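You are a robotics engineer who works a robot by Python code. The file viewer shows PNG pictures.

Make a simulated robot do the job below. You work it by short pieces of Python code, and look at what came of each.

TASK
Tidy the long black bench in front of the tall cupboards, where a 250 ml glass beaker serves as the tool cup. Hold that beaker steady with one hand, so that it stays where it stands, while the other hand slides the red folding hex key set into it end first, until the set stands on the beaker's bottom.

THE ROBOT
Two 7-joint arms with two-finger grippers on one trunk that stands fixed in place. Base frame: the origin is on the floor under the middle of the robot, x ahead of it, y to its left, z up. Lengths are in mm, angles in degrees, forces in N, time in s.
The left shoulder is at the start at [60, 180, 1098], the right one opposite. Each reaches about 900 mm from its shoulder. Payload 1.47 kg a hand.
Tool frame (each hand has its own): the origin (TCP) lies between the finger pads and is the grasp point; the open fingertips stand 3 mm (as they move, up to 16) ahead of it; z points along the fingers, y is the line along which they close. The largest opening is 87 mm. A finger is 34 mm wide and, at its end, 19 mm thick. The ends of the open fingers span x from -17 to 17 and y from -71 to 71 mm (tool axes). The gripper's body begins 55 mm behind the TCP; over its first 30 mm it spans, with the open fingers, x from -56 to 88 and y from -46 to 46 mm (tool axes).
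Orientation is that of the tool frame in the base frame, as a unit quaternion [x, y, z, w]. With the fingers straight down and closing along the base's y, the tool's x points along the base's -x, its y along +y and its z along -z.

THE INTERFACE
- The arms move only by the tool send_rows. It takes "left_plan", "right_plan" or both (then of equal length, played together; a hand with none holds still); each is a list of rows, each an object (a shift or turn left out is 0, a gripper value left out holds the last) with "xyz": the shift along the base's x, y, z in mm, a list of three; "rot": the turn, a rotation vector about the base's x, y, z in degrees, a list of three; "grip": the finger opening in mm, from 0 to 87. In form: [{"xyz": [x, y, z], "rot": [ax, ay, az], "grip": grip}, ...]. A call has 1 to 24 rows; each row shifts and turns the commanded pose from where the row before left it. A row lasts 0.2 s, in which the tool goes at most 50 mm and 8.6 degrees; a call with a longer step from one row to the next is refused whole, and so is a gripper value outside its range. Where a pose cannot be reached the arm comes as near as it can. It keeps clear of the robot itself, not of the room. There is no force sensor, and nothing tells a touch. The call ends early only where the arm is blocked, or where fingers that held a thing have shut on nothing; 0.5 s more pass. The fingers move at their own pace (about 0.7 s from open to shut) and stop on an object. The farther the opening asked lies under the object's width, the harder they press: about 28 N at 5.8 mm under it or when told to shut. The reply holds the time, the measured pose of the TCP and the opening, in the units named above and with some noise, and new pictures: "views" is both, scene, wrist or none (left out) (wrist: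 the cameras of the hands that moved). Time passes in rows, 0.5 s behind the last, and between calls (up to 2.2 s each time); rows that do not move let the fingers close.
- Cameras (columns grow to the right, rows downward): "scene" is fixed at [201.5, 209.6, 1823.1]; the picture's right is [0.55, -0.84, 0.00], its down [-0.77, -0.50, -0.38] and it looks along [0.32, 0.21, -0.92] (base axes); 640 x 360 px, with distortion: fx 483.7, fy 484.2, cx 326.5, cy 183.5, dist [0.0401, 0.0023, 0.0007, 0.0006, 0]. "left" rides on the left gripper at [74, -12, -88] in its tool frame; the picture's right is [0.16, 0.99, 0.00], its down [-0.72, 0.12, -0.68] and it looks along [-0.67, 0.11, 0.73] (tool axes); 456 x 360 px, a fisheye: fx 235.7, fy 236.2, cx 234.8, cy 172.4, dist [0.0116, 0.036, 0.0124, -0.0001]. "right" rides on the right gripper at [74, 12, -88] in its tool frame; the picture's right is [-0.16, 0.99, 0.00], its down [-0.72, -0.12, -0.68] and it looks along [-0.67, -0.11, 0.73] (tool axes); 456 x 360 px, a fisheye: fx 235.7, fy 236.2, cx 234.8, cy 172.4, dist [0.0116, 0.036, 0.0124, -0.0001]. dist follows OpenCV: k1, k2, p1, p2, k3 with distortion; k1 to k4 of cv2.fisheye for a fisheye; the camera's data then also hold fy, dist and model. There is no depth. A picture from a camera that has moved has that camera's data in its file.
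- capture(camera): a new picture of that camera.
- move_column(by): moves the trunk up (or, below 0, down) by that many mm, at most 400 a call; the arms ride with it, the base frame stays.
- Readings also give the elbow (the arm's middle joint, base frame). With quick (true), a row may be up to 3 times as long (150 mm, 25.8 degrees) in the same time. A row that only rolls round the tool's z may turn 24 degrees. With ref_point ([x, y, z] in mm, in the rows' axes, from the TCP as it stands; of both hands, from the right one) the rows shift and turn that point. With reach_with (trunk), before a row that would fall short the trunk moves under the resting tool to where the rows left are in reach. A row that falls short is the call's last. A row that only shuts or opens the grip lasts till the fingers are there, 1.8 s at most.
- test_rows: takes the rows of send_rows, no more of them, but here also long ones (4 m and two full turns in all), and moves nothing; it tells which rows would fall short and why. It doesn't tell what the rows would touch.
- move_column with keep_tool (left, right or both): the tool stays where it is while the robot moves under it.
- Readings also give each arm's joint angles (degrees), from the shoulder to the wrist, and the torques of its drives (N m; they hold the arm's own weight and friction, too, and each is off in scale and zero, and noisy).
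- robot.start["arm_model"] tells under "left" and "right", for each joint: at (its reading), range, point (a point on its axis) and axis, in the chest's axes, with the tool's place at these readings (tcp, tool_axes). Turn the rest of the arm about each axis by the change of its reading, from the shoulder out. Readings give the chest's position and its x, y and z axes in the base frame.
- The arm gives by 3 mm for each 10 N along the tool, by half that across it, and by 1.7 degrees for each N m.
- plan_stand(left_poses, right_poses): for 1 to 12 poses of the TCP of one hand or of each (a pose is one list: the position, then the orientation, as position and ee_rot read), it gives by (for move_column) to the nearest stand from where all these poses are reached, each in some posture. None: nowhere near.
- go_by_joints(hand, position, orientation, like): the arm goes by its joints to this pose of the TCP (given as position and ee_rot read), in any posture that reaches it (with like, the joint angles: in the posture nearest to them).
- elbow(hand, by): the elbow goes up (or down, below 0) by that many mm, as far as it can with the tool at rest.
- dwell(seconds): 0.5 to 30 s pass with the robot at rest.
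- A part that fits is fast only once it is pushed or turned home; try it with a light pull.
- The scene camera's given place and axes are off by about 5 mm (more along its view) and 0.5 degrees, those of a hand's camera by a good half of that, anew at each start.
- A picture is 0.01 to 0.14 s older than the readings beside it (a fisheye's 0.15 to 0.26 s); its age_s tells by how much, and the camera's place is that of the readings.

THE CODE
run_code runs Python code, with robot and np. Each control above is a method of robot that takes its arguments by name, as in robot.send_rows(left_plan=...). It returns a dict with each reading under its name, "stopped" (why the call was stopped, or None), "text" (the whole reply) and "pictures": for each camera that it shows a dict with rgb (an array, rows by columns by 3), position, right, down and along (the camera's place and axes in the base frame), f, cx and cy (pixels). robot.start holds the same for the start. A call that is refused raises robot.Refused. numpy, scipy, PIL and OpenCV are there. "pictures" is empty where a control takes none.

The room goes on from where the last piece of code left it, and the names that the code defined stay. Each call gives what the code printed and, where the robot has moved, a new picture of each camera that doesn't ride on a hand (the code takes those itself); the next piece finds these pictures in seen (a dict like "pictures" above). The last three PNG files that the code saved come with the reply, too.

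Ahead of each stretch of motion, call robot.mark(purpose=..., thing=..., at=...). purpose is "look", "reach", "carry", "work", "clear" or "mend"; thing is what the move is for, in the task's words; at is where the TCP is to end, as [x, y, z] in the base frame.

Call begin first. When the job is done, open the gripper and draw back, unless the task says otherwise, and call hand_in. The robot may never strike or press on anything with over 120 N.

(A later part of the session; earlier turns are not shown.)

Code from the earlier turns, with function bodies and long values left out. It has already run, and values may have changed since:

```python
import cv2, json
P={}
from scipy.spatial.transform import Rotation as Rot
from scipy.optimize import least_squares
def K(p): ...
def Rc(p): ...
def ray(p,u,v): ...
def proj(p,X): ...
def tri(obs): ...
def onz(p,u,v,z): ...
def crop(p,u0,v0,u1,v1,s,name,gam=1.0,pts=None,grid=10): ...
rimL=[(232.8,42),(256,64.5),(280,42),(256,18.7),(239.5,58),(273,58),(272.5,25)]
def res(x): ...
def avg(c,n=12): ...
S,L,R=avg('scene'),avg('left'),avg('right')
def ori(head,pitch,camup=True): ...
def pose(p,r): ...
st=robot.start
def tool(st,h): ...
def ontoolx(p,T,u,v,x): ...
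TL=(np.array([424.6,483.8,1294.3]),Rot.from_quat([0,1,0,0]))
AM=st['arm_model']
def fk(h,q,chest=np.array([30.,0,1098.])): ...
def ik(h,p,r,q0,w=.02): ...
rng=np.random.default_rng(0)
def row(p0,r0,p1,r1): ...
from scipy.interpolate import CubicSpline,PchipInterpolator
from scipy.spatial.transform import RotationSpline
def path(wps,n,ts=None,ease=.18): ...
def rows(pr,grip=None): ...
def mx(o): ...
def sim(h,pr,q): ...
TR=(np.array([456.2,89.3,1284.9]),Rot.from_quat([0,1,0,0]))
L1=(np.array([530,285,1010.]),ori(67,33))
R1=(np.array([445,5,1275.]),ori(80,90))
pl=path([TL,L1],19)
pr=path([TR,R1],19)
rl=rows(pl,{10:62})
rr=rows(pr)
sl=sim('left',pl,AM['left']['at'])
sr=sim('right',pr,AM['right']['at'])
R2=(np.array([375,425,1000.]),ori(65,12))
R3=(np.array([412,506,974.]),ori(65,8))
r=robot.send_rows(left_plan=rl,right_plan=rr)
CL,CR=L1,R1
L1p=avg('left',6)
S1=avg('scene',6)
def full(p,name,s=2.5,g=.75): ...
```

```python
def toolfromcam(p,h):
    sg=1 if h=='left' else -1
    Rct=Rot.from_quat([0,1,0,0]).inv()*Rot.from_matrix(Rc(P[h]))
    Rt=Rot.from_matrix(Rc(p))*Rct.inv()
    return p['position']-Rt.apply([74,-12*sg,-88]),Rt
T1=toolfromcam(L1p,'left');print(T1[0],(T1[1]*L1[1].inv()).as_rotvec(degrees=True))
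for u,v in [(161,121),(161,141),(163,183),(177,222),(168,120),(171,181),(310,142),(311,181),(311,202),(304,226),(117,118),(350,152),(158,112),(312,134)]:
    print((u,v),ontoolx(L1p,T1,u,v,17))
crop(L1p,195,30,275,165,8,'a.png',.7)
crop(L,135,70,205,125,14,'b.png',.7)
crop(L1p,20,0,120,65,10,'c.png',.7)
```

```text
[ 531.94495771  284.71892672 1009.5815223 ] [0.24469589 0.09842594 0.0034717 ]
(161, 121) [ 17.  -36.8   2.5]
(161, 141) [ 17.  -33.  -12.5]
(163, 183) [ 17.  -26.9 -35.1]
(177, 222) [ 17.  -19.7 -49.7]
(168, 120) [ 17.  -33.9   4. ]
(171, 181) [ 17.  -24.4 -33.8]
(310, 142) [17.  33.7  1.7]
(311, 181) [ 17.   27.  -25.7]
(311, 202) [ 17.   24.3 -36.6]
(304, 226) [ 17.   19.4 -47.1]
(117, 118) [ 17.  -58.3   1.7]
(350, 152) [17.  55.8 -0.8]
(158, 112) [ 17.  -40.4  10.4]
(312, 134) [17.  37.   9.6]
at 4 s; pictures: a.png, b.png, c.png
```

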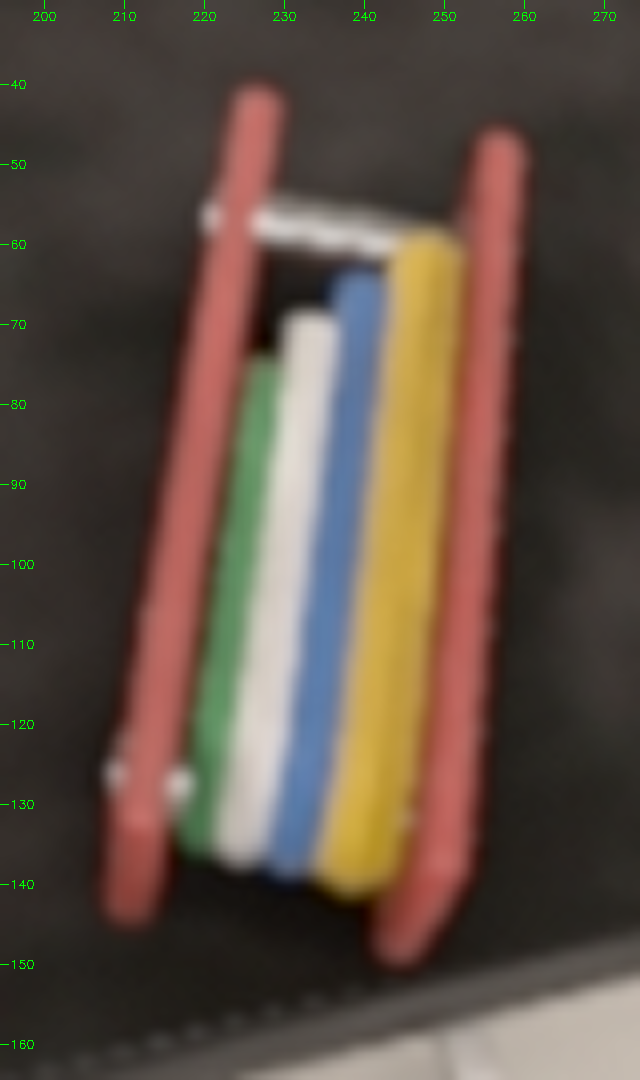

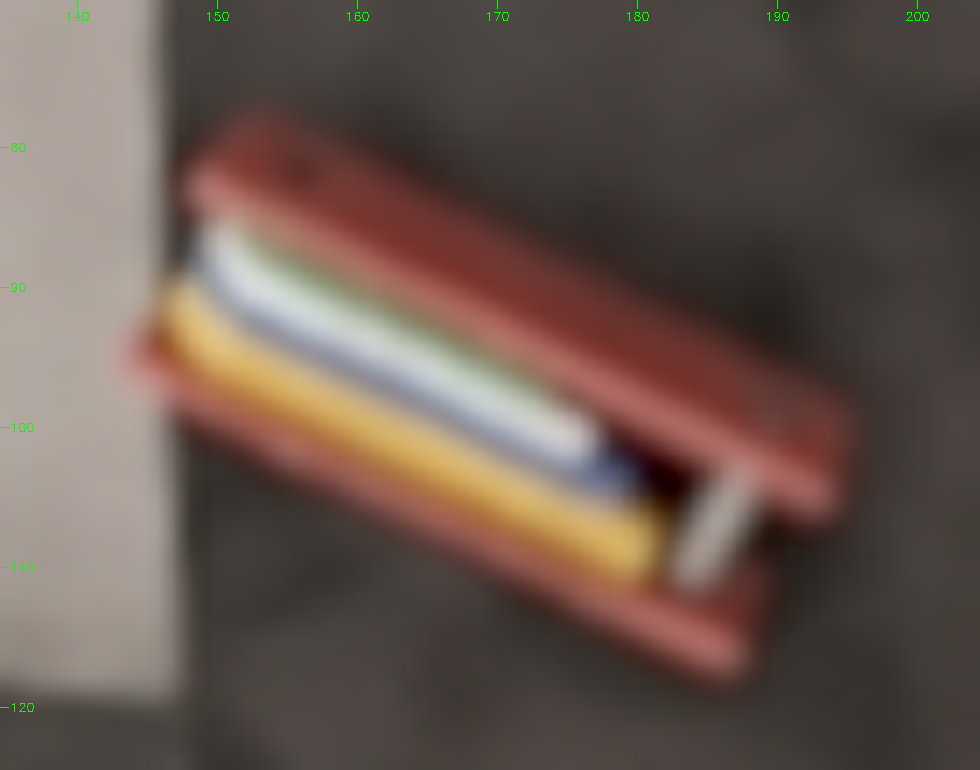

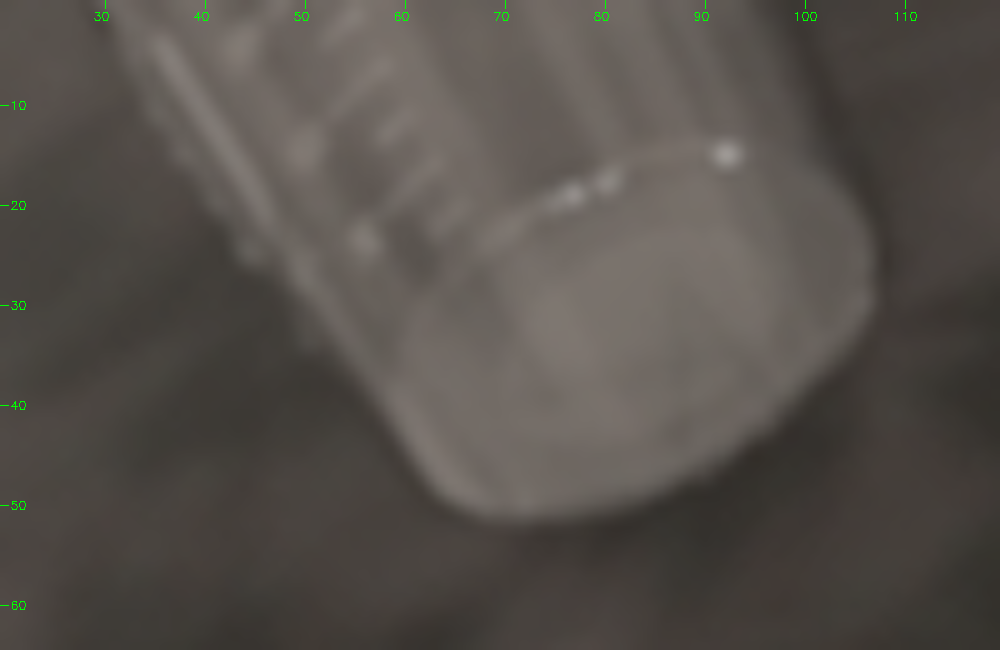

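```python
Z0=912;gs=2.;gx=np.arange(250,950,gs);gy=np.arange(315,900,gs)
GX,GY=np.meshgrid(gx,gy)
def rect(p):
    uv=proj(p,np.c_[GX.ravel(),GY.ravel(),np.full(GX.size,Z0)]).reshape(*GX.shape,2).astype(np.float32)
    im=p['rgb'].astype(np.float32);g=im.mean(2)
    bad=(g>110)|((im.max(2)-im.min(2))>.42*im.max(2)+4)|(im[...,1]>im[...,0]+5)
    bad=cv2.dilate(bad.astype(np.uint8),np.ones((7,7)))
    a=np.linspace(0,6.28,24);cyl=np.vstack([np.c_[416+44*np.cos(a),515+44*np.sin(a),a*0+z] for z in(910,1015)])
    cv2.fillConvexPoly(bad,cv2.convexHull(proj(p,cyl).astype(np.int32)),1)
    o=cv2.remap(g,uv[...,0],uv[...,1],cv2.INTER_LINEAR);b=cv2.remap(bad,uv[...,0],uv[...,1],cv2.INTER_NEAREST,borderValue=1)
    w=(b==0).astype(np.float32);lo=np.log(o+5)*w
    G=lambda x,s:cv2.GaussianBlur(x,(0,0),s)
    return G(lo,1.2)/(G(w,1.2)+1e-6)-G(lo,9)/(G(w,9)+1e-6),b
V={'S':S1,'L':L,'R':R,'L1':L1p}
RC={k:rect(v) for k,v in V.items()}
def match(a,b,h=13,sr=8):
    A,ma=RC[a];B,mb=RC[b];o=[]
    for j in range(h+sr,len(gy)-h-sr,14):
        for i in range(h+sr,len(gx)-h-sr,14):
            if ma[j-h:j+h+1,i-h:i+h+1].any() or mb[j-h-3:j+h+4,i-h-3:i+h+4].any(): continue
            c=cv2.matchTemplate(B[j-h-sr:j+h+sr+1,i-h-sr:i+h+sr+1],A[j-h:j+h+1,i-h:i+h+1],cv2.TM_CCOEFF_NORMED)
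            y,x=np.unravel_index(c.argmax(),c.shape)
            if c.max()<.8 or min(x,y)==0 or max(x,y)==2*sr: continue
            dx=x-sr+.5*(c[y,x-1]-c[y,x+1])/(c[y,x-1]-2*c[y,x]+c[y,x+1]);dy=y-sr+.5*(c[y-1,x]-c[y+1,x])/(c[y-1,x]-2*c[y,x]+c[y+1,x])
            o.append((*proj(V[a],[gx[i],gy[j],Z0])[0],*proj(V[b],[gx[i]+dx*gs,gy[j]+dy*gs,Z0])[0]))
    return np.array(o)
M={(a,b):match(a,b) for a,b in[('S','L'),('S','R'),('S','L1'),('L','L1'),('L','R'),('R','L1')]}
print({k:len(v) for k,v in M.items()})
def rays(p,uv):
    pt=np.array(uv,float).reshape(-1,1,2).copy()
    n=(cv2.fisheye.undistortPoints if p['model']=='fisheye' else cv2.undistortPoints)(pt,K(p),np.array(p['dist'],float))[:,0]
    d=np.c_[n,np.ones(len(n))]@Rc(p).T;return d/np.linalg.norm(d,axis=1)[:,None]
def onzs(p,uv,z):
    d=rays(p,uv);return p['position']+d*((z-p['position'][2])/d[:,2])[:,None]
def corr(p,e):
    q=dict(p);R_=Rc(p);q['position']=p['position']+R_@e[:3];R2=R_@Rot.from_rotvec(e[3:6],degrees=True).as_matrix()
    q['right'],q['down'],q['along']=R2.T;return q
# plate centre-line corners (along, side(+ = left), top?) ; inset about 1 mm
OBS={'S':[((1,1,1),(338.2,152.7)),((1,-1,1),(351.2,144.8)),((-1,1,1),(368.2,193.7)),((-1,-1,1),(381.5,185)),((-1,1,0),(367,198.2)),((-1,-1,0),(379.9,190))],
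'L':[((1,1,1),(193.6,105.3)),((1,-1,1),(187.3,116.8)),((-1,1,1),(148.4,82.3)),((-1,-1,1),(144,95)),((-1,1,0),(152.3,77.8)),((1,1,0),(195,100))],
'R':[((1,1,1),(398.3,84.9)),((1,-1,1),(391.2,96.8)),((-1,1,0),(355.5,62.7)),((-1,-1,0),(349.2,76))],
'L1':[((1,1,1),(226.8,41)),((1,-1,1),(257,46.3)),((-1,1,1),(212,132)),((-1,-1,1),(249.6,138)),((-1,1,0),(210.5,144.4)),((-1,-1,0),(244.4,149.2))]}
RIM={'S':[(228,179),(249,160),(268.2,177.3),(234.8,165.5),(262.8,164.7),(232.3,191),(266,186),(229.4,172),(256.5,161)],'L':rimL}
FOOT={'S':[(255,210.8),(263,208.3),(268.5,203.8)],'L1':[(72,51.8),(85,49),(96,43),(104,34.5)],'R':[(428.5,10),(429.5,18),(430.5,2)]}
def ba(x,show=False):
    E={'S':x[0:6],'L':x[6:12],'R':x[12:18]};zb,cx,cy,hd,Ls,Ws,Hs,bx,by,bh,br,fr=x[18:30]
    ex=x[30:].reshape(-1,6);ks=[k for k in V if k!='S']
    C={k:corr(v,E[k[0]]+(ex[ks.index(k)] if k!='S' else 0)) for k,v in V.items()}
    r=[x[0:6]/[4,4,7,.4,.4,.4],x[6:12]/[2,2,3,.25,.25,.25],x[12:18]/[2,2,3,.25,.25,.25],(ex/[.6,.6,.6,.1,.1,.1]).ravel()]
    for (a,b),m in M.items():
        if len(m): r.append(((onzs(C[a],m[:,:2],zb)-onzs(C[b],m[:,2:],zb))[:,:2]/1.5).ravel())
    a=np.array([np.cos(np.radians(hd)),np.sin(np.radians(hd)),0]);s=np.array([-a[1],a[0],0])
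    for k,o in OBS.items():
        X=[np.array([cx,cy,zb+1+t*(Hs-2)])+a*i*(Ls-2)/2+s*j*Ws/2 for (i,j,t),_ in o]
        r.append(((proj(C[k],X)-np.array([u for _,u in o]))/.7).ravel())
    for k,o in RIM.items(): r.append((np.linalg.norm(onzs(C[k],o,zb+bh)[:,:2]-[bx,by],axis=1)-br)/.7)
    for k,o in FOOT.items(): r.append((np.linalg.norm(onzs(C[k],o,zb+1.5)[:,:2]-[bx,by],axis=1)-fr)/1.)
    if show: print([round(float(np.sqrt(np.mean(q**2))),2) for q in r]);return C
    return np.concatenate(r)
x0=np.r_[np.zeros(18),912,569,367,67,106,31,30,416,515,94,36,32,np.zeros(18)]
s=least_squares(ba,x0,loss='soft_l1');C=ba(s.x,True);sd=np.sqrt(np.diag(np.linalg.inv(s.jac.T@s.jac)))
np.set_printoptions(suppress=True,precision=2,linewidth=150)
print(s.x[:18].reshape(3,6));print(s.x[18:30]);print(sd[18:30]);XB=s.x
```

```text
{('S', 'L'): 226, ('S', 'R'): 61, ('S', 'L1'): 59, ('L', 'L1'): 56, ('L', 'R'): 67, ('R', 'L1'): 13}
[0.68, 0.72, 0.59, 1.46, 0.17, 0.2, 0.24, 0.3, 0.2, 0.25, 0.28, 0.48, 0.41, 0.36, 0.43, 0.4, 0.46, 0.29, 0.36]
[[ 2.7  -3.35  8.72  0.04  0.02 -0.05]
 [ 1.03  1.14 -1.67  0.18  0.28 -0.18]
 [ 0.47 -0.31 -0.5  -0.35 -0.01 -0.02]]
[917.92 571.7  369.55  66.74 106.39  31.32  28.45 419.46 517.9   88.55  36.76  32.61]
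[2.73 1.85 1.12 0.3  0.88 0.5  0.84 1.52 1.42 2.04 0.29 0.63]
at 4 s; pictures: none, as the robot has not moved
```

```python
hd=66.7;ax=np.array([np.cos(np.radians(hd)),np.sin(np.radians(hd)),0])
end=np.array([550.7,320.7,0])
L2=(end-ax*30+[0,0,944],ori(hd,2))
rl=rows(path([CL,L2],6));print(mx(rl))
r=robot.send_rows(left_plan=rl);print(r['text']);CL=L2;print(L2[0])
L2p=avg('left',6);st2=r
full(L2p,'a.png')
crop(L2p,190,0,300,130,8,'b.png',.7)
```

```text
(np.float64(13.1), np.float64(6.0))
t: 5.9
left_position: [538.9, 292.8, 945.4]
left_ee_rot: [0.601, 0.396, 0.582, -0.38]
left_width: 63.2
left_joint angles: [-7.2, 56.8, -6.8, 116.4, -111.5, 98.7, -12.5]
left_joint torques: [-7.74, -19.67, 1.25, -2.54, -0.25, 1.28, 0.0]
left_elbow: [384.6, 201.6, 1267.5]
right_position: [444.7, 5.2, 1276.2]
right_ee_rot: [0.766, 0.643, 0.002, -0.001]
right_width: 86.9
right_joint angles: [-55.0, 19.9, -22.8, 86.0, -9.2, 86.4, 134.1]
right_joint torques: [-4.46, -10.53, 2.56, -7.79, -0.08, 0.05, 0.12]
right_elbow: [160.4, -179.9, 1447.0]
left joints allow a turn about the tool's z of: [160.0, -190.0]
trunk travel left (down, up): [-97.0, 133.0]
chest position: [29.0, -0.3, 1098.4]
chest axes: [[1.0, 0.0, 0.0], [0.0, 1.0, -0.0001], [0.0, 0.0001, 1.0]]
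[538.83 293.15 944.  ]
at 6 s; pictures: scene, a.png, b.png
```

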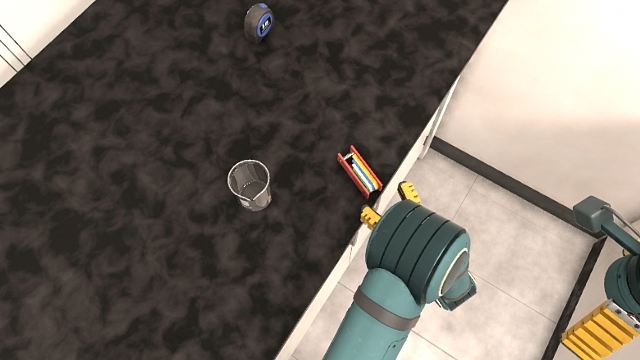

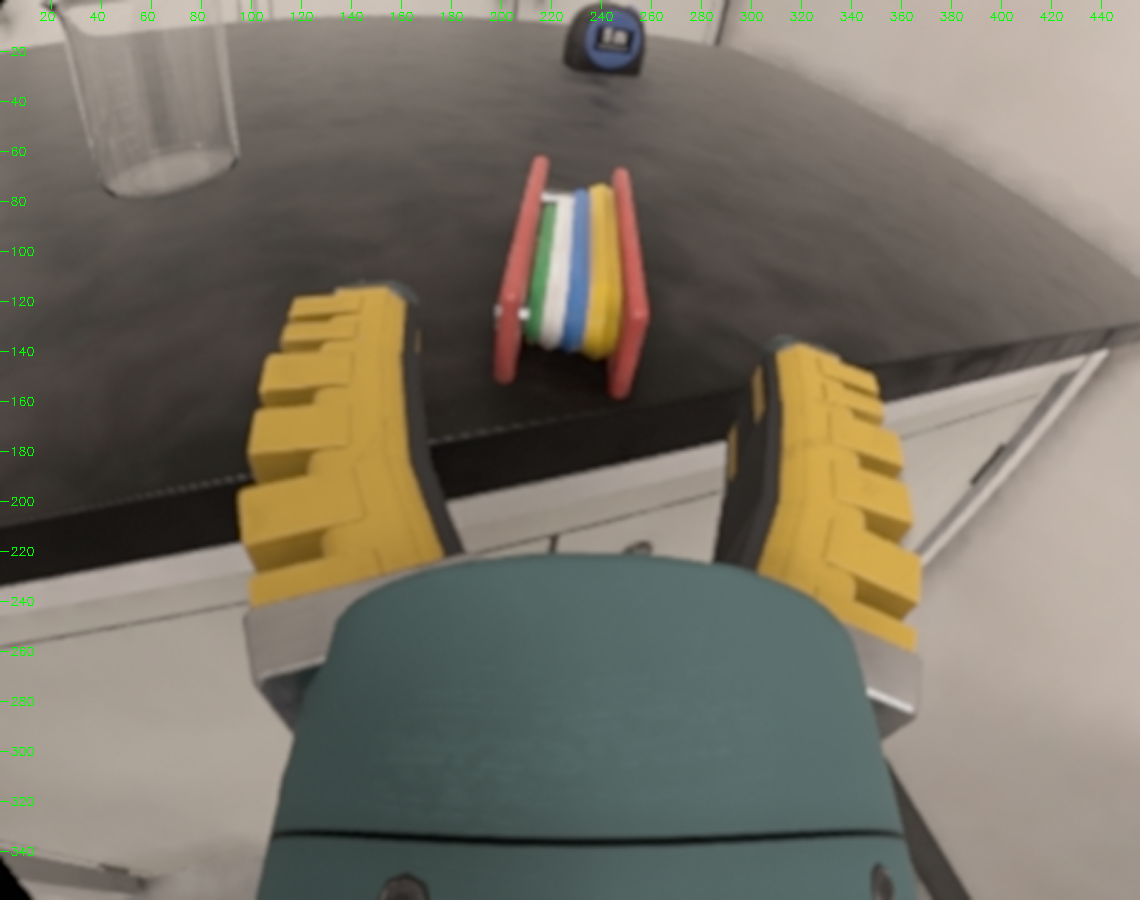

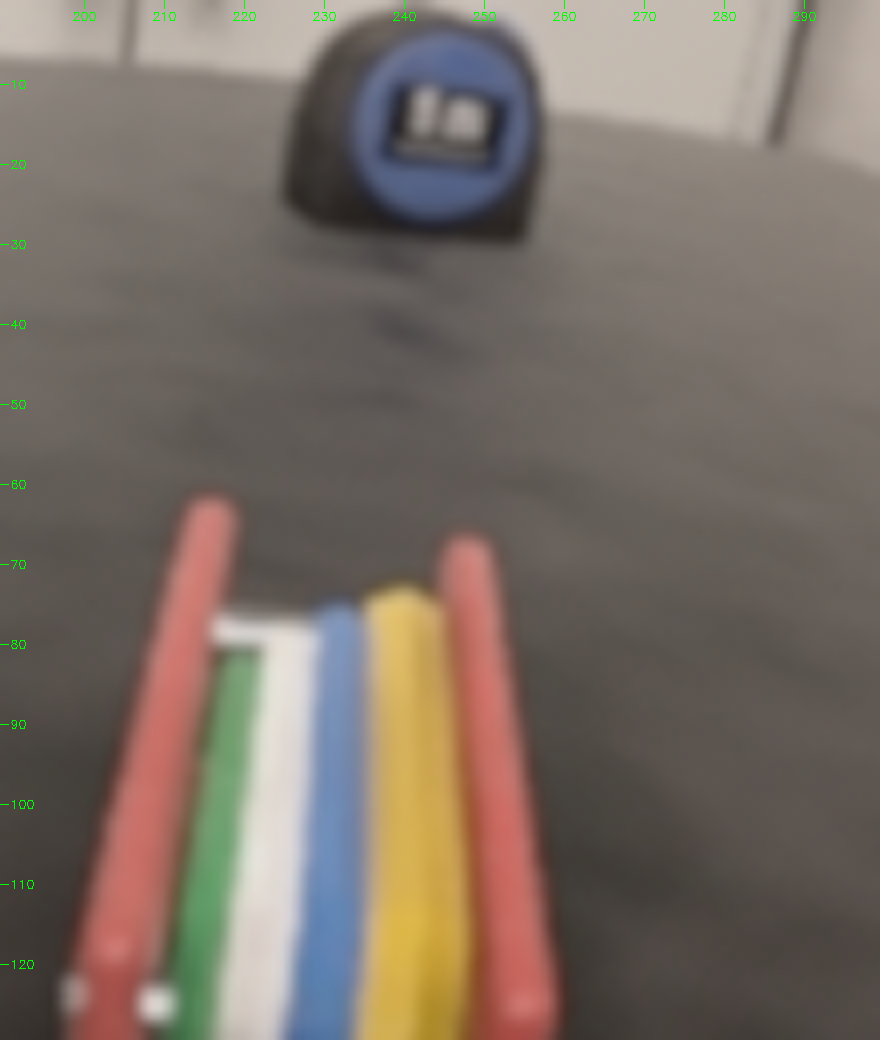

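```python
V['L2']=L2p
OBS['L2']=[((1,1,1),(215.9,62.6)),((1,-1,1),(247.9,67.3)),((-1,1,1),(203.6,118.8)),((-1,-1,1),(254.8,125.5)),((-1,1,0),(201.3,151.7)),((-1,-1,0),(246.8,157.8))]
FOOT['L2']=[(55,78.3),(70,75.5),(85,70.5)]
s=least_squares(ba,np.r_[XB,np.zeros(6)],loss='soft_l1');C=ba(s.x,True);sd=np.sqrt(np.diag(np.linalg.inv(s.jac.T@s.jac)))
print(s.x[:18].reshape(3,6));print(s.x[18:30]);print(sd[18:30]);print(s.x[30:].reshape(-1,6));XB=s.x
a=np.linspace(0,6.28,60)
def circ(x,y,z,r): return np.c_[x+r*np.cos(a),y+r*np.sin(a),a*0+z]
zb=XB[18];bx,by,bh=XB[25:28]
crop(L2p,0,0,120,90,9,'a.png',.8,pts=proj(C['L2'],np.vstack([circ(bx,by,zb+bh,36.7),circ(bx,by,zb+45,34),circ(bx,by,zb+1.5,32.5)])))
crop(L2p,180,105,280,185,10,'b.png',.7,pts=[u for _,u in OBS['L2']])
T2=toolfromcam(L2p,'left');print(T2[0],(T2[1]*L2[1].inv()).as_rotvec(degrees=True))
for u,v in [(117,118),(350,152),(158,112),(312,134),(100,242),(365,259)]:
    print((u,v),ontoolx(C['L2'],T2,u,v,17))
```

```text
[0.68, 0.98, 0.63, 1.2, 0.17, 0.2, 0.24, 0.29, 0.2, 0.25, 0.32, 0.46, 0.4, 0.43, 0.51, 0.43, 0.4, 0.47, 0.21, 0.37, 0.64]
[[ 2.79 -3.23  8.63  0.02 -0.01 -0.11]
 [ 0.35  1.32 -3.7   0.16  0.31 -0.33]
 [ 0.6  -0.16 -1.78 -0.34  0.04 -0.05]]
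[920.99 569.86 369.21  66.83 106.28  31.03  27.92 417.95 516.81  88.18  36.64  32.52]
[1.57 1.32 0.93 0.24 0.75 0.38 0.48 1.22 1.09 1.97 0.28 0.61]
[[ 0.02 -0.07  0.04  0.14 -0.03  0.22]
 [ 0.05 -0.01 -0.06 -0.03  0.01 -0.01]
 [-0.37 -0.04 -0.41 -0.    0.02 -0.5 ]
 [ 0.38  0.23  0.23 -0.07  0.05 -0.03]]
[539.81 293.01 944.51] [ 0.13 -0.21 -0.03]
(117, 118) [ 17.  -58.2  -0.1]
(350, 152) [17.  59.4 -1.1]
(158, 112) [ 17.  -39.9   9.1]
(312, 134) [17.  39.7  9.4]
(100, 242) [ 17.  -39.5 -62.9]
(365, 259) [ 17.   41.9 -61.8]
at 6 s; pictures: a.png, b.png
```

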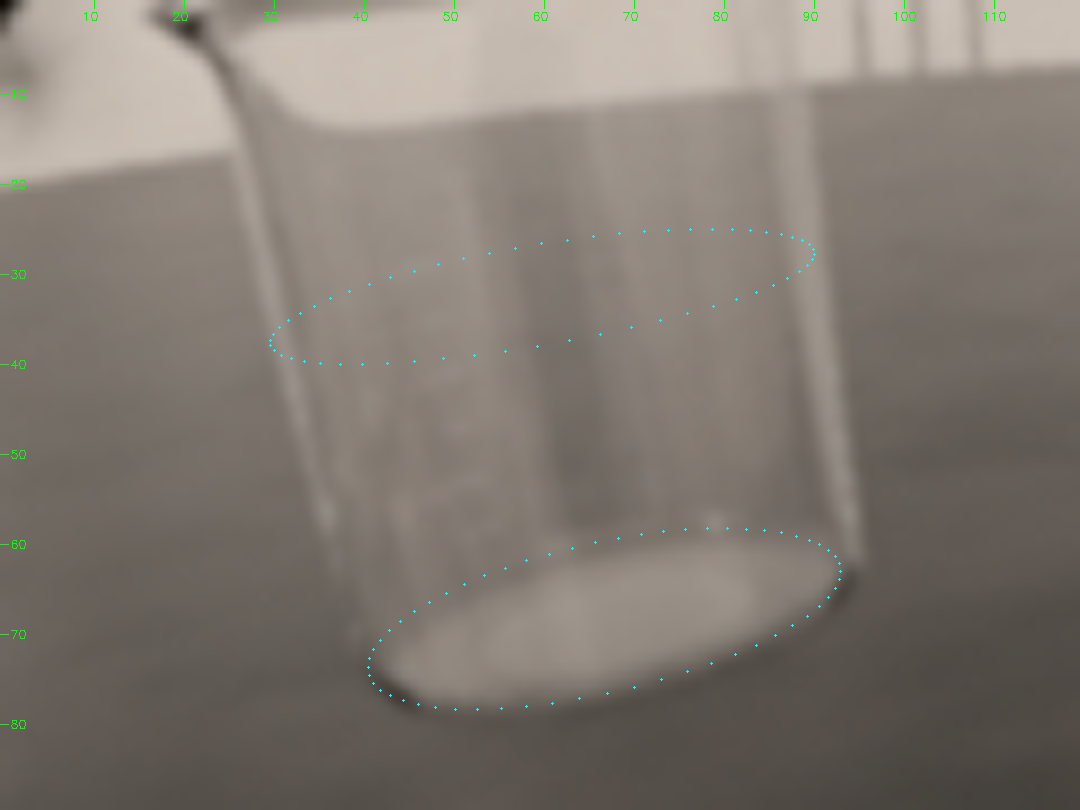

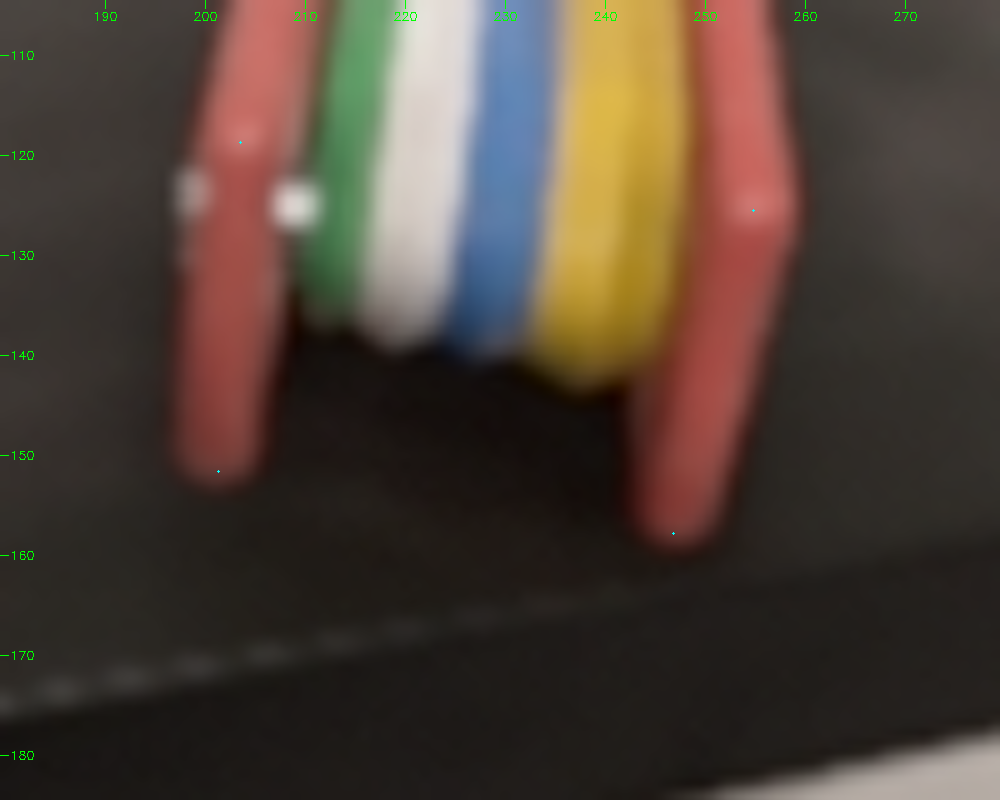

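```python
hd=66.8
L3=(np.array([548.8,320.4,940.5]),ori(hd,0))
rl=rows(path([CL,L3],4),{0:54})+[{'grip':28}]
r=robot.send_rows(left_plan=rl);print(r['text']);CL=L3
L3p=avg('left',6);st3=r
full(L3p,'a.png')
S3=avg('scene',6);crop(S3,328,135,412,225,10,'b.png',.8)
```

```text
t: 7.9
left_position: [549.4, 321.0, 939.3]
left_ee_rot: [0.593, 0.388, 0.589, -0.389]
left_width: 31.4
left_joint angles: [-5.5, 57.6, -9.6, 114.2, -114.7, 97.3, -12.8]
left_joint torques: [-7.58, -20.01, 0.29, -3.2, -0.18, 1.29, -0.04]
left_elbow: [384.7, 213.5, 1257.4]
right_position: [444.7, 5.2, 1276.1]
right_ee_rot: [0.766, 0.643, 0.002, -0.001]
right_width: 86.9
right_joint angles: [-55.0, 19.9, -22.8, 86.0, -9.2, 86.4, 134.1]
right_joint torques: [-4.31, -10.36, 2.1, -8.37, -0.09, 0.06, 0.15]
right_elbow: [160.4, -179.9, 1447.0]
left joints allow a turn about the tool's z of: [160.0, -190.0]
trunk travel left (down, up): [-97.0, 133.0]
chest position: [29.0, -0.5, 1098.4]
chest axes: [[1.0, 0.0, 0.0], [0.0, 1.0, 0.0001], [0.0, -0.0001, 1.0]]
at 8 s; pictures: scene, a.png, b.png
```

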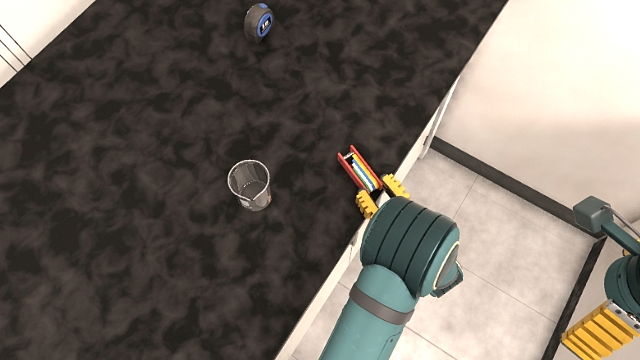

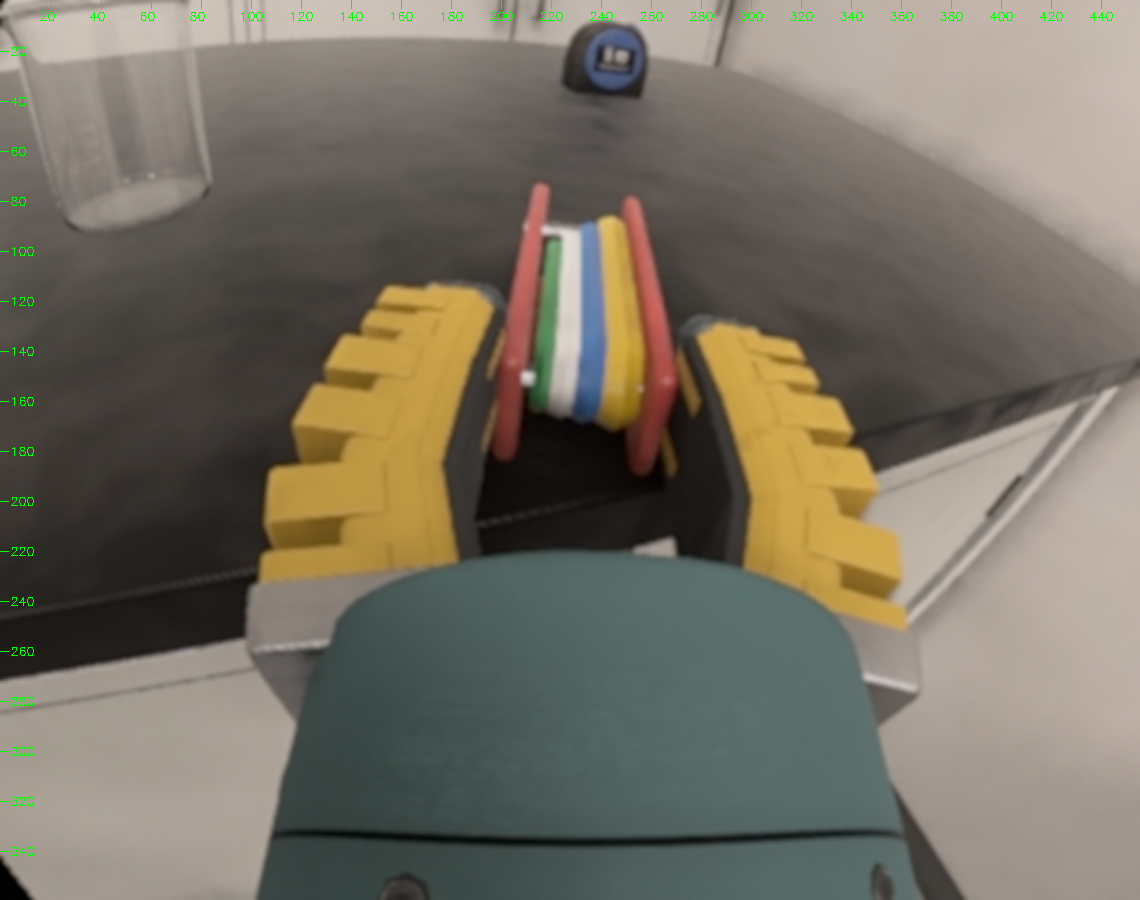

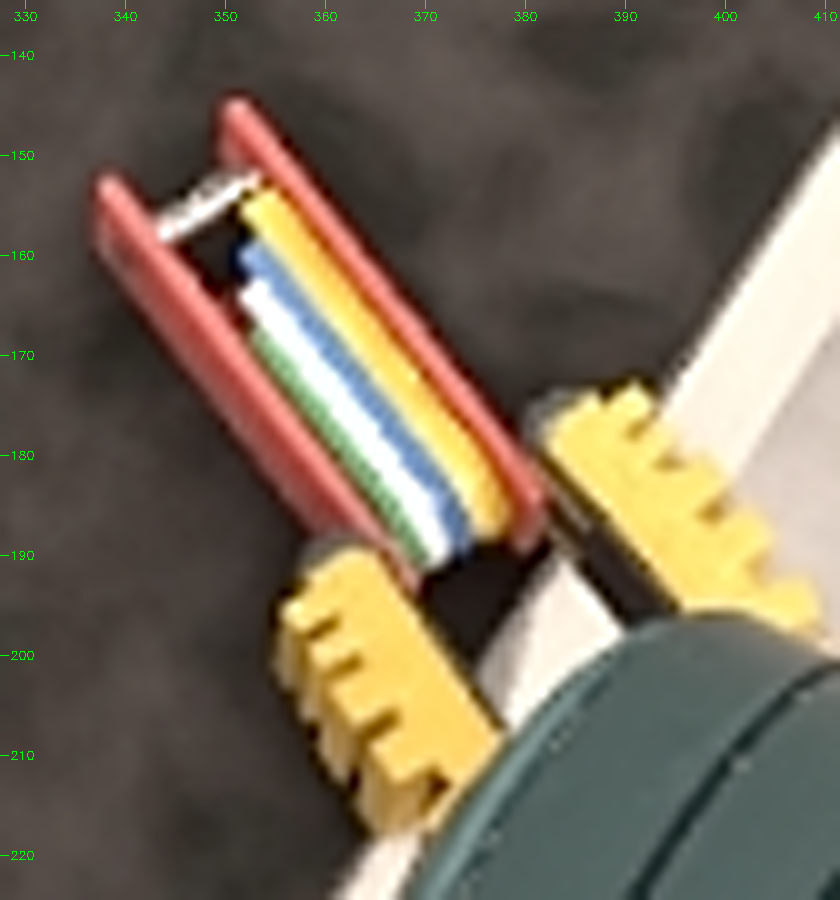

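```python
crop(L3p,170,100,310,200,8,'a.png',.7)
eL=XB[6:12]
T3=toolfromcam(L3p,'left');c3=corr(L3p,eL)
for u,v in [(196,122),(201,121),(190,113),(152,114),(178,184),(278,134),(272,132),(281,126),(318,137),(299,199)]:
    print((u,v),ontoolx(c3,T3,u,v,17),ontoolx(c3,T3,u,v,12))
def setfit(p,obs):
    T=toolfromcam(p,'left');c=corr(p,eL)
    def f(x):
        X=np.array([[(t-.5)*25.9,-j*15.5,i*52.15] for (i,j,t),_ in obs])
        X=Rot.from_rotvec(x[3:],degrees=True).apply(X)+x[:3]
        return (proj(c,T[0]+T[1].apply(X))-np.array([u for _,u in obs])).ravel()
    s=least_squares(f,[-5,0,53,0,0,0]);return s.x,np.abs(s.fun).max()
O3=[((1,1,1),(216,73.7)),((1,-1,1),(252,79)),((-1,1,1),(204.3,144.5)),((-1,-1,1),(266.5,152)),((-1,1,0),(201.5,183)),((-1,-1,0),(255.5,189))]
print(setfit(L3p,O3))
piv=np.array([549.0,320.4,921])+ax*106.3
def arc(t,lift):
    r_=ori(hd,t);return (piv+[0,0,lift]+r_.apply([19.5,0,-106.3]),r_)
W=[CL,arc(25,12),(arc(55,50)[0]+[-12,0,0],ori(72,55)),(np.array([495,450,1135.]),ori(95,82)),(np.array([418,517,1142.]),ori(115,90))]
pl=path(W,17);rl=rows(pl);print(mx(rl))
sl=sim('left',pl,st3['left_joint angles'])
for i in range(18): print(pl[0][i].round(),(pl[0][i]+pl[1][i].apply([-19.5,0,106.3])).round(),sl[i][0].round(),sl[i][2][3].round(),sl[i][2][5].round())
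print(robot.test_rows(left_plan=rl)['text'])
```

```text
(196, 122) [ 17.  -20.7   4.3] [ 12.  -21.4  12.5]
(201, 121) [ 17.  -18.4   5.8] [ 12.  -19.   14.1]
(190, 113) [ 17.  -24.8  12.3] [ 12.  -25.9  21.1]
(152, 114) [ 17.  -43.1   7.2] [ 12.  -45.7  15.7]
(178, 184) [ 17.  -21.6 -36.6] [ 12.  -22.5 -31.9]
(278, 134) [17.  19.3  4.1] [12.  22.  12.3]
(272, 132) [17.  16.4  5.1] [12.  18.8 13.3]
(281, 126) [17.  22.3 12.5] [12.  25.2 21.4]
(318, 137) [17.  42.5  8.1] [12.  47.1 16.7]
(299, 199) [ 17.   21.5 -37.2] [ 12.   24.3 -32.6]
(array([-5.47, -0.34, 51.92,  0.59, -0.39, -0.65]), np.float64(0.6488721584398718))
(np.float64(34.7), np.float64(8.0))
[549. 320. 940.] [591. 418. 921.] [  -6.   58.  -10.  114. -115.   98.  -13.] [ 386.  212. 1260.] [473. 144. 941.]
[550. 321. 945.] [591. 418. 922.] [  -5.   56.   -9.  115. -114.   96.  -14.] [ 382.  216. 1269.] [474. 145. 952.]
[551. 324. 955.] [592. 418. 923.] [  -5.   52.   -8.  116. -114.   92.  -17.] [ 369.  226. 1288.] [476. 148. 977.]
[553. 328. 970.] [592. 419. 926.] [  -4.   46.   -5.  117. -112.   85.  -22.] [ 348.  243. 1315.] [ 479.  156. 1015.]
[556. 334. 987.] [592. 418. 930.] [  -2.   40.   -3.  118. -109.   77.  -28.] [ 322.  260. 1340.] [ 485.  169. 1058.]
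[ 557.  341. 1005.] [590. 418. 937.] [  -0.   34.   -1.  117. -103.   70.  -36.] [ 296.  275. 1360.] [ 492.  186. 1099.]
[ 559.  350. 1025.] [587. 418. 945.] [  2.  30.   1. 114. -95.  64. -46.] [ 272.  289. 1375.] [ 501.  207. 1140.]
[ 560.  360. 1044.] [583. 418. 956.] [  5.  26.   3. 110. -85.  60. -57.] [ 252.  301. 1385.] [ 511.  232. 1179.]
[ 561.  372. 1062.] [578. 419. 967.] [  9.  24.   5. 106. -74.  59. -69.] [ 238.  311. 1389.] [ 523.  260. 1214.]
[ 560.  384. 1079.] [570. 420. 978.] [ 12.  22.   7. 100. -63.  60. -78.] [ 229.  320. 1391.] [ 532.  290. 1245.]
[ 550.  398. 1097.] [555. 423. 992.] [ 16.  20.   9.  96. -53.  63. -86.] [ 217.  329. 1393.] [ 533.  322. 1273.]
[ 534.  414. 1114.] [ 536.  428. 1007.] [ 19.  18.  10.  93. -44.  66. -90.] [ 204.  335. 1396.] [ 526.  356. 1297.]
[ 515.  431. 1127.] [ 515.  435. 1019.] [ 23.  16.   9.  91. -37.  69. -93.] [ 190.  341. 1400.] [ 514.  391. 1315.]
[ 495.  450. 1135.] [ 495.  446. 1027.] [ 26.  15.   8.  90. -31.  70. -93.] [ 177.  345. 1403.] [ 497.  424. 1326.]
[ 471.  472. 1139.] [ 474.  462. 1031.] [ 29.  13.   7.  90. -26.  71. -93.] [ 163.  348. 1406.] [ 474.  456. 1331.]
[ 445.  494. 1141.] [ 450.  480. 1034.] [ 32.  10.   5.  90. -22.  71. -93.] [ 148.  349. 1410.] [ 447.  487. 1333.]
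[ 427.  510. 1142.] [ 434.  493. 1035.] [ 35.   9.   3.  91. -19.  70. -93.] [ 139.  350. 1412.] [ 427.  508. 1334.]
[ 418.  517. 1142.] [ 426.  499. 1036.] [ 36.   9.   3.  91. -18.  70. -94.] [ 135.  350. 1413.] [ 418.  517. 1334.]
every row is in reach
at 8 s; pictures: scene, a.png
```

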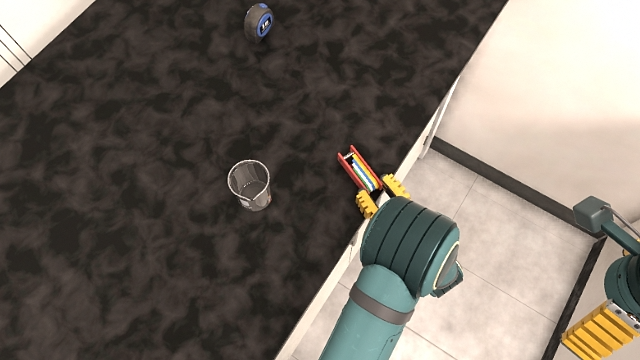

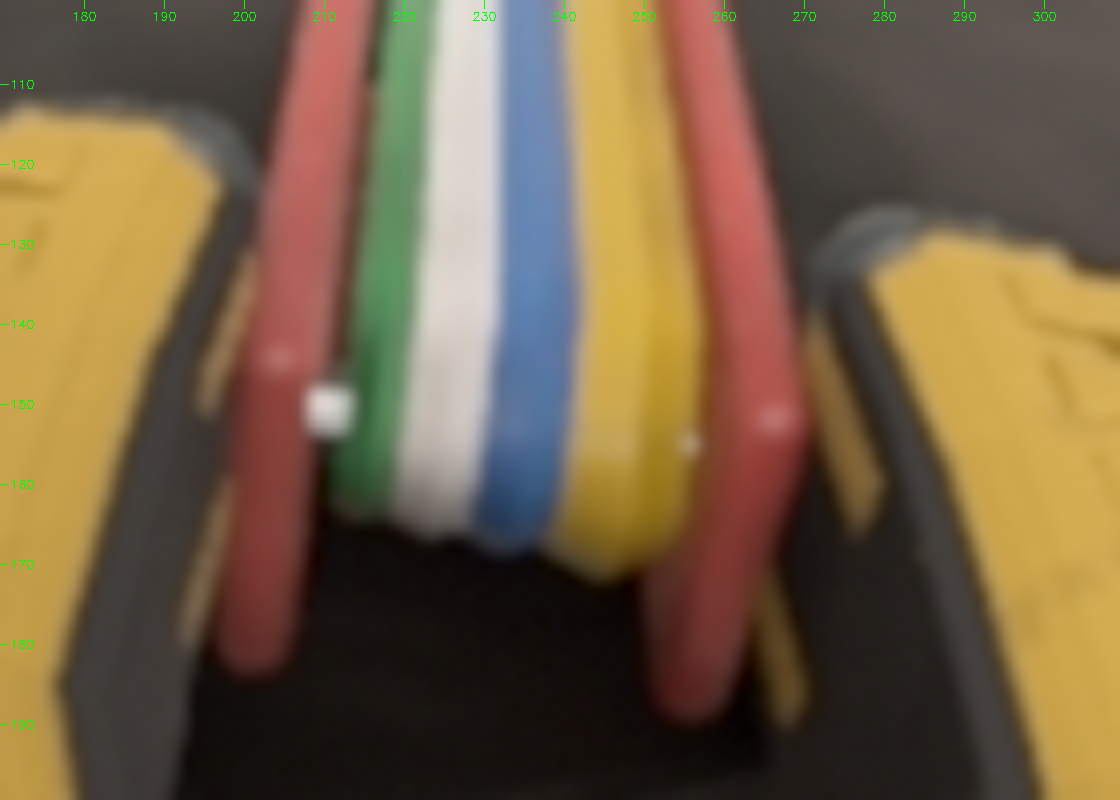

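```python
robot.mark(purpose='carry',thing='red folding hex key set',at=[416,522,1142])
L4=arc(35,22)
rl=[{'grip':18}]+rows(path([CL,arc(16,12),L4],6));print(mx([a for a in rl if 'xyz' in a]))
r=robot.send_rows(left_plan=rl);print(r['text']);CL=L4;st4=r
L4p=avg('left',6)
crop(L4p,140,50,340,210,6,'a.png',.7,pts=[u for _,u in O3])
```

```text
(np.float64(18.0), np.float64(6.8))
t: 9.8
left_position: [563.4, 348.7, 1019.2]
left_ee_rot: [0.74, 0.489, 0.385, -0.253]
left_width: 30.0
left_joint angles: [1.1, 30.8, -0.7, 114.6, -98.0, 64.2, -43.7]
left_joint torques: [-7.68, -18.17, 2.43, -6.4, -0.96, 1.24, -0.03]
left_elbow: [279.5, 288.6, 1371.5]
right_position: [444.9, 5.3, 1276.0]
right_ee_rot: [0.766, 0.643, 0.002, -0.001]
right_width: 86.9
right_joint angles: [-55.0, 19.9, -22.8, 86.0, -9.2, 86.4, 134.1]
right_joint torques: [-4.16, -10.76, 2.26, -7.73, -0.14, 0.08, 0.09]
right_elbow: [160.4, -179.9, 1447.0]
left joints allow a turn about the tool's z of: [120.0, -210.0]
trunk travel left (down, up): [-97.0, 133.0]
chest position: [29.1, -0.3, 1098.4]
chest axes: [[1.0, 0.0, -0.0002], [0.0, 1.0, -0.0001], [0.0002, 0.0001, 1.0]]
at 10 s; pictures: scene, a.png
```

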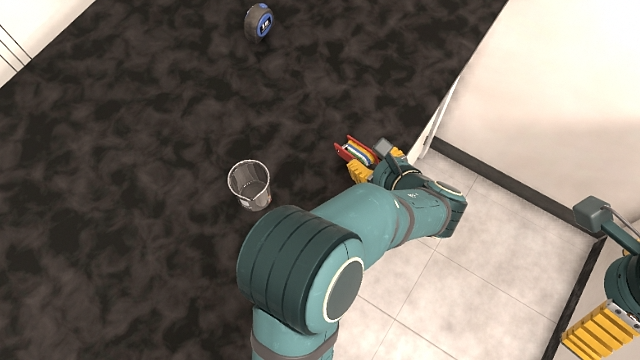

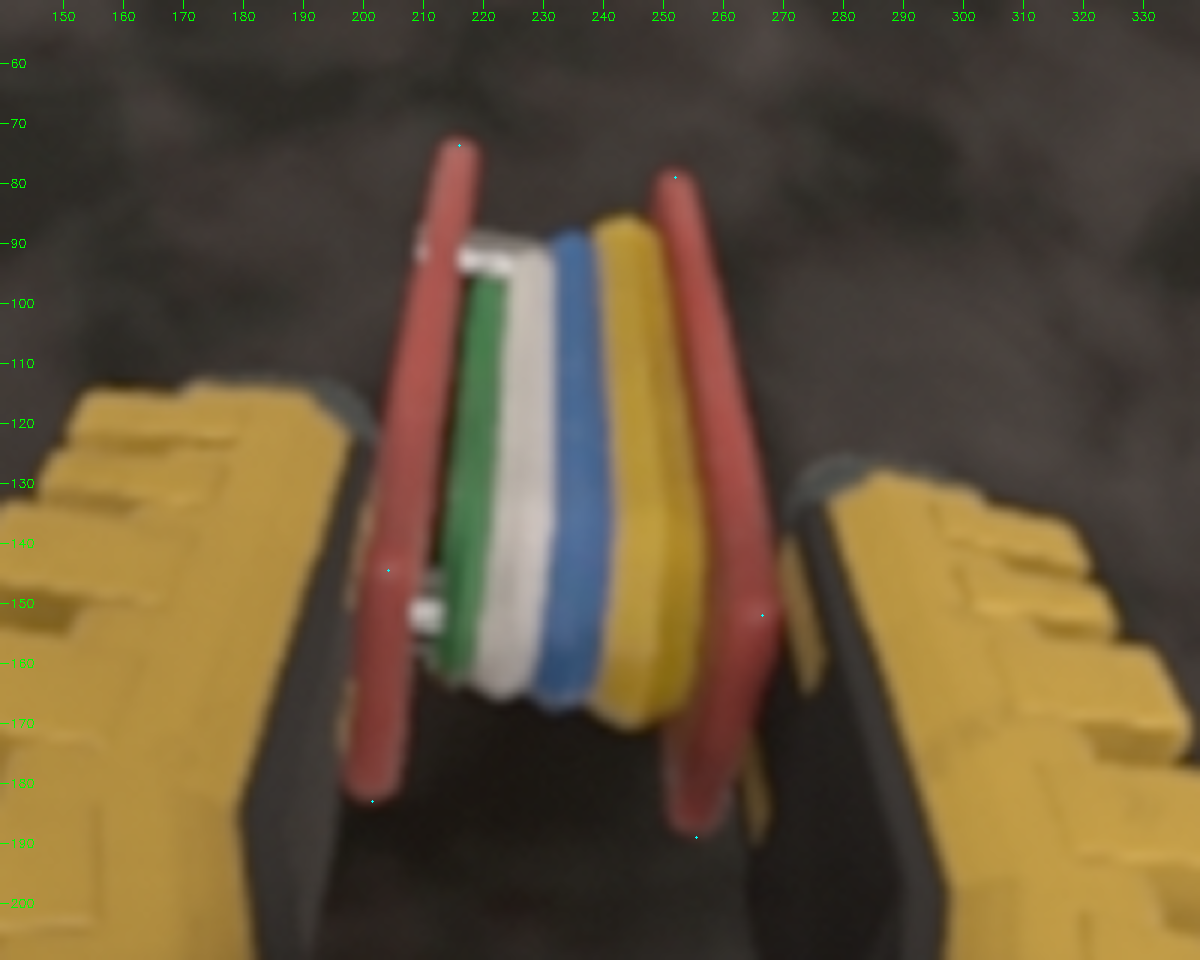

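```python
B=np.array([418.,517.,0])
oL=ori(115,90);L5=(B+[0,0,1145]-oL.apply([-5.7,-.6,0]),oL)
pl=path([CL,(np.array([556,385,1082.]),ori(73,59)),(np.array([495,452,1136.]),ori(95,83)),L5],13)
oR=ori(65,14);hR=np.array([np.cos(np.radians(65)),np.sin(np.radians(65)),0])
R3=(B+[0,0,977]-8*hR,oR);R2=(R3[0]-oR.apply([0,0,60]),oR)
pr=path([CR,(np.array([385,230,1125.]),ori(72,48)),R2],16)
rl=rows(pl)+[{} for _ in range(6)];rr=[{} for _ in range(3)]+rows(pr)
for a_ in rl+rr: a_.setdefault('xyz',[0,0,0]);a_.setdefault('rot',[0,0,0])
print(mx(rl),mx(rr),len(rl),len(rr))
sl=sim('left',pl,st4['left_joint angles']);sr=sim('right',pr,st4['right_joint angles'])
def cloud(s,p,r):
    k=[s[2][1],s[2][3],s[2][4],s[2][5],p,p+r.apply([74,0,-88])]
    return np.vstack([np.linspace(k[i],k[i+1],12) for i in range(5)])
for i in range(20):
    a_,b_=min(i,13),max(0,i-3)
    A_,B_=cloud(sl[a_],pl[0][a_],pl[1][a_]),cloud(sr[b_],pr[0][b_],pr[1][b_])
    print(i,(pl[0][a_]+pl[1][a_].apply([-19.5,0,106.3])).round(),pr[0][b_].round(),sr[b_][0].round(),sr[b_][2][3].round(),round(np.linalg.norm(A_[:,None]-B_[None],axis=2).min()))
print(robot.test_rows(left_plan=rl+[row(*L5,*L5),row(*L5,L5[0]-[0,0,118],L5[1])],right_plan=rr+[row(*R2,*R3),row(*R3,*R3)])['text'])
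```

```text
(np.float64(35.9), np.float64(7.3)) (np.float64(39.9), np.float64(6.2)) 19 19
0 [591. 418. 943.] [ 445.    5. 1275.] [-55.  20. -23.  86.  -9.  87. 134.] [ 162. -179. 1449.] 205
1 [589. 418. 947.] [ 445.    5. 1275.] [-55.  20. -23.  86.  -9.  87. 134.] [ 162. -179. 1449.] 206
2 [585. 419. 955.] [ 445.    5. 1275.] [-55.  20. -23.  86.  -9.  87. 134.] [ 162. -179. 1449.] 209
3 [578. 420. 966.] [ 445.    5. 1275.] [-55.  20. -23.  86.  -9.  87. 134.] [ 162. -179. 1449.] 215
4 [571. 421. 976.] [ 441.   13. 1269.] [-55.  20. -22.  87.  -8.  84. 135.] [ 160. -181. 1450.] 220
5 [562. 422. 987.] [ 433.   33. 1255.] [-56.  19. -22.  91.  -6.  79. 137.] [ 155. -183. 1451.] 222
6 [549. 425. 998.] [ 421.   63. 1234.] [-57.  18. -21.  97.  -3.  70. 140.] [ 150. -185. 1453.] 222
7 [ 532.  428. 1010.] [ 410.   95. 1213.] [-58.  18. -19. 102.   1.  60. 142.] [ 148. -184. 1453.] 225
8 [ 514.  435. 1021.] [ 400.  127. 1191.] [-59.  19. -18. 107.   5.  49. 143.] [ 148. -178. 1453.] 231
9 [ 496.  445. 1028.] [ 392.  159. 1170.] [-58.  20. -15. 111.   9.  38. 142.] [ 153. -168. 1452.] 239
10 [ 477.  460. 1033.] [ 387.  192. 1149.] [-57.  23. -11. 113.  15.  28. 140.] [ 163. -155. 1448.] 248
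11 [ 453.  480. 1037.] [ 385.  224. 1129.] [-52.  27.  -4. 115.  20.  17. 137.] [ 183. -140. 1440.] 260
12 [ 433.  497. 1038.] [ 385.  257. 1108.] [-46.  32.   5. 115.  22.   6. 135.] [ 213. -127. 1426.] 262
13 [ 424.  505. 1039.] [ 385.  291. 1088.] [-41.  38.  13. 115.  20.  -5. 136.] [ 245. -110. 1406.] 241
14 [ 424.  505. 1039.] [ 385.  324. 1068.] [-39.  45.  18. 113.  17. -15. 137.] [ 272.  -86. 1381.] 214
15 [ 424.  505. 1039.] [ 386.  358. 1048.] [-38.  52.  21. 110.  13. -23. 138.] [ 294.  -59. 1352.] 191
16 [ 424.  505. 1039.] [ 387.  392. 1028.] [-39.  59.  23. 106.  10. -31. 140.] [ 309.  -30. 1320.] 171
17 [ 424.  505. 1039.] [ 388.  426. 1009.] [-39.  66.  24. 100.   6. -37. 141.] [ 319.   -1. 1285.] 157
18 [ 424.  505. 1039.] [389. 447. 997.] [-40.  71.  24.  96.   4. -40. 141.] [ 322.   17. 1262.] 150
19 [ 424.  505. 1039.] [390. 457. 992.] [-41.  73.  24.  94.   3. -41. 142.] [ 322.   25. 1251.] 147
every row is in reach
at 10 s; pictures: scene
```

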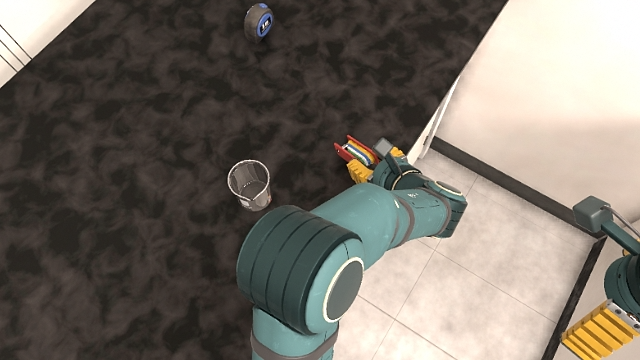

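```python
r=robot.send_rows(left_plan=rl,right_plan=rr);print(r['text']);CL=L5;CR=R2;st5=r;print(L5[0],R2[0])
L5p=avg('left',6);R5p=avg('right',6)
eR=XB[12:18]
bk=np.vstack([circ(bx,by,zb+bh,36.7),circ(bx,by,zb+1.5,32.5)])
crop(L5p,140,0,340,210,5,'a.png',.7,pts=[u for _,u in O3]+list(proj(corr(L5p,eL),bk)))
crop(R5p,0,0,456,260,2.8,'b.png',.7,pts=proj(corr(R5p,eR),bk),grid=20)
```

```text
t: 14.0
left_position: [415.4, 523.6, 1144.3]
left_ee_rot: [0.538, 0.843, 0.002, 0.001]
left_width: 30.0
left_joint angles: [33.6, 8.4, -0.6, 90.2, -17.4, 70.4, -95.0]
left_joint torques: [-4.57, -16.83, 2.65, -8.34, 0.04, 0.01, 0.03]
left_elbow: [135.4, 351.1, 1415.7]
right_position: [389.4, 456.7, 992.1]
right_ee_rot: [0.665, 0.423, 0.52, -0.33]
right_width: 86.9
right_joint angles: [-36.4, 75.0, 30.0, 93.9, 4.1, -41.6, 134.4]
right_joint torques: [-5.17, -22.45, 7.27, -4.65, -0.78, -0.83, 0.18]
right_elbow: [340.7, 13.7, 1236.0]
left joints allow a turn about the tool's z of: [80.0, -270.0]
right joints allow a turn about the tool's z of: [110.0, -160.0]
trunk travel left (down, up): [-97.0, 133.0]
chest position: [29.1, -0.4, 1098.1]
chest axes: [[1.0, 0.0, -0.0001], [0.0, 1.0, 0.0], [0.0001, 0.0, 1.0]]
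[ 416.13  522.42 1145.  ] [390.02 456.99 991.52]
at 14 s; pictures: scene, a.png, b.png
```

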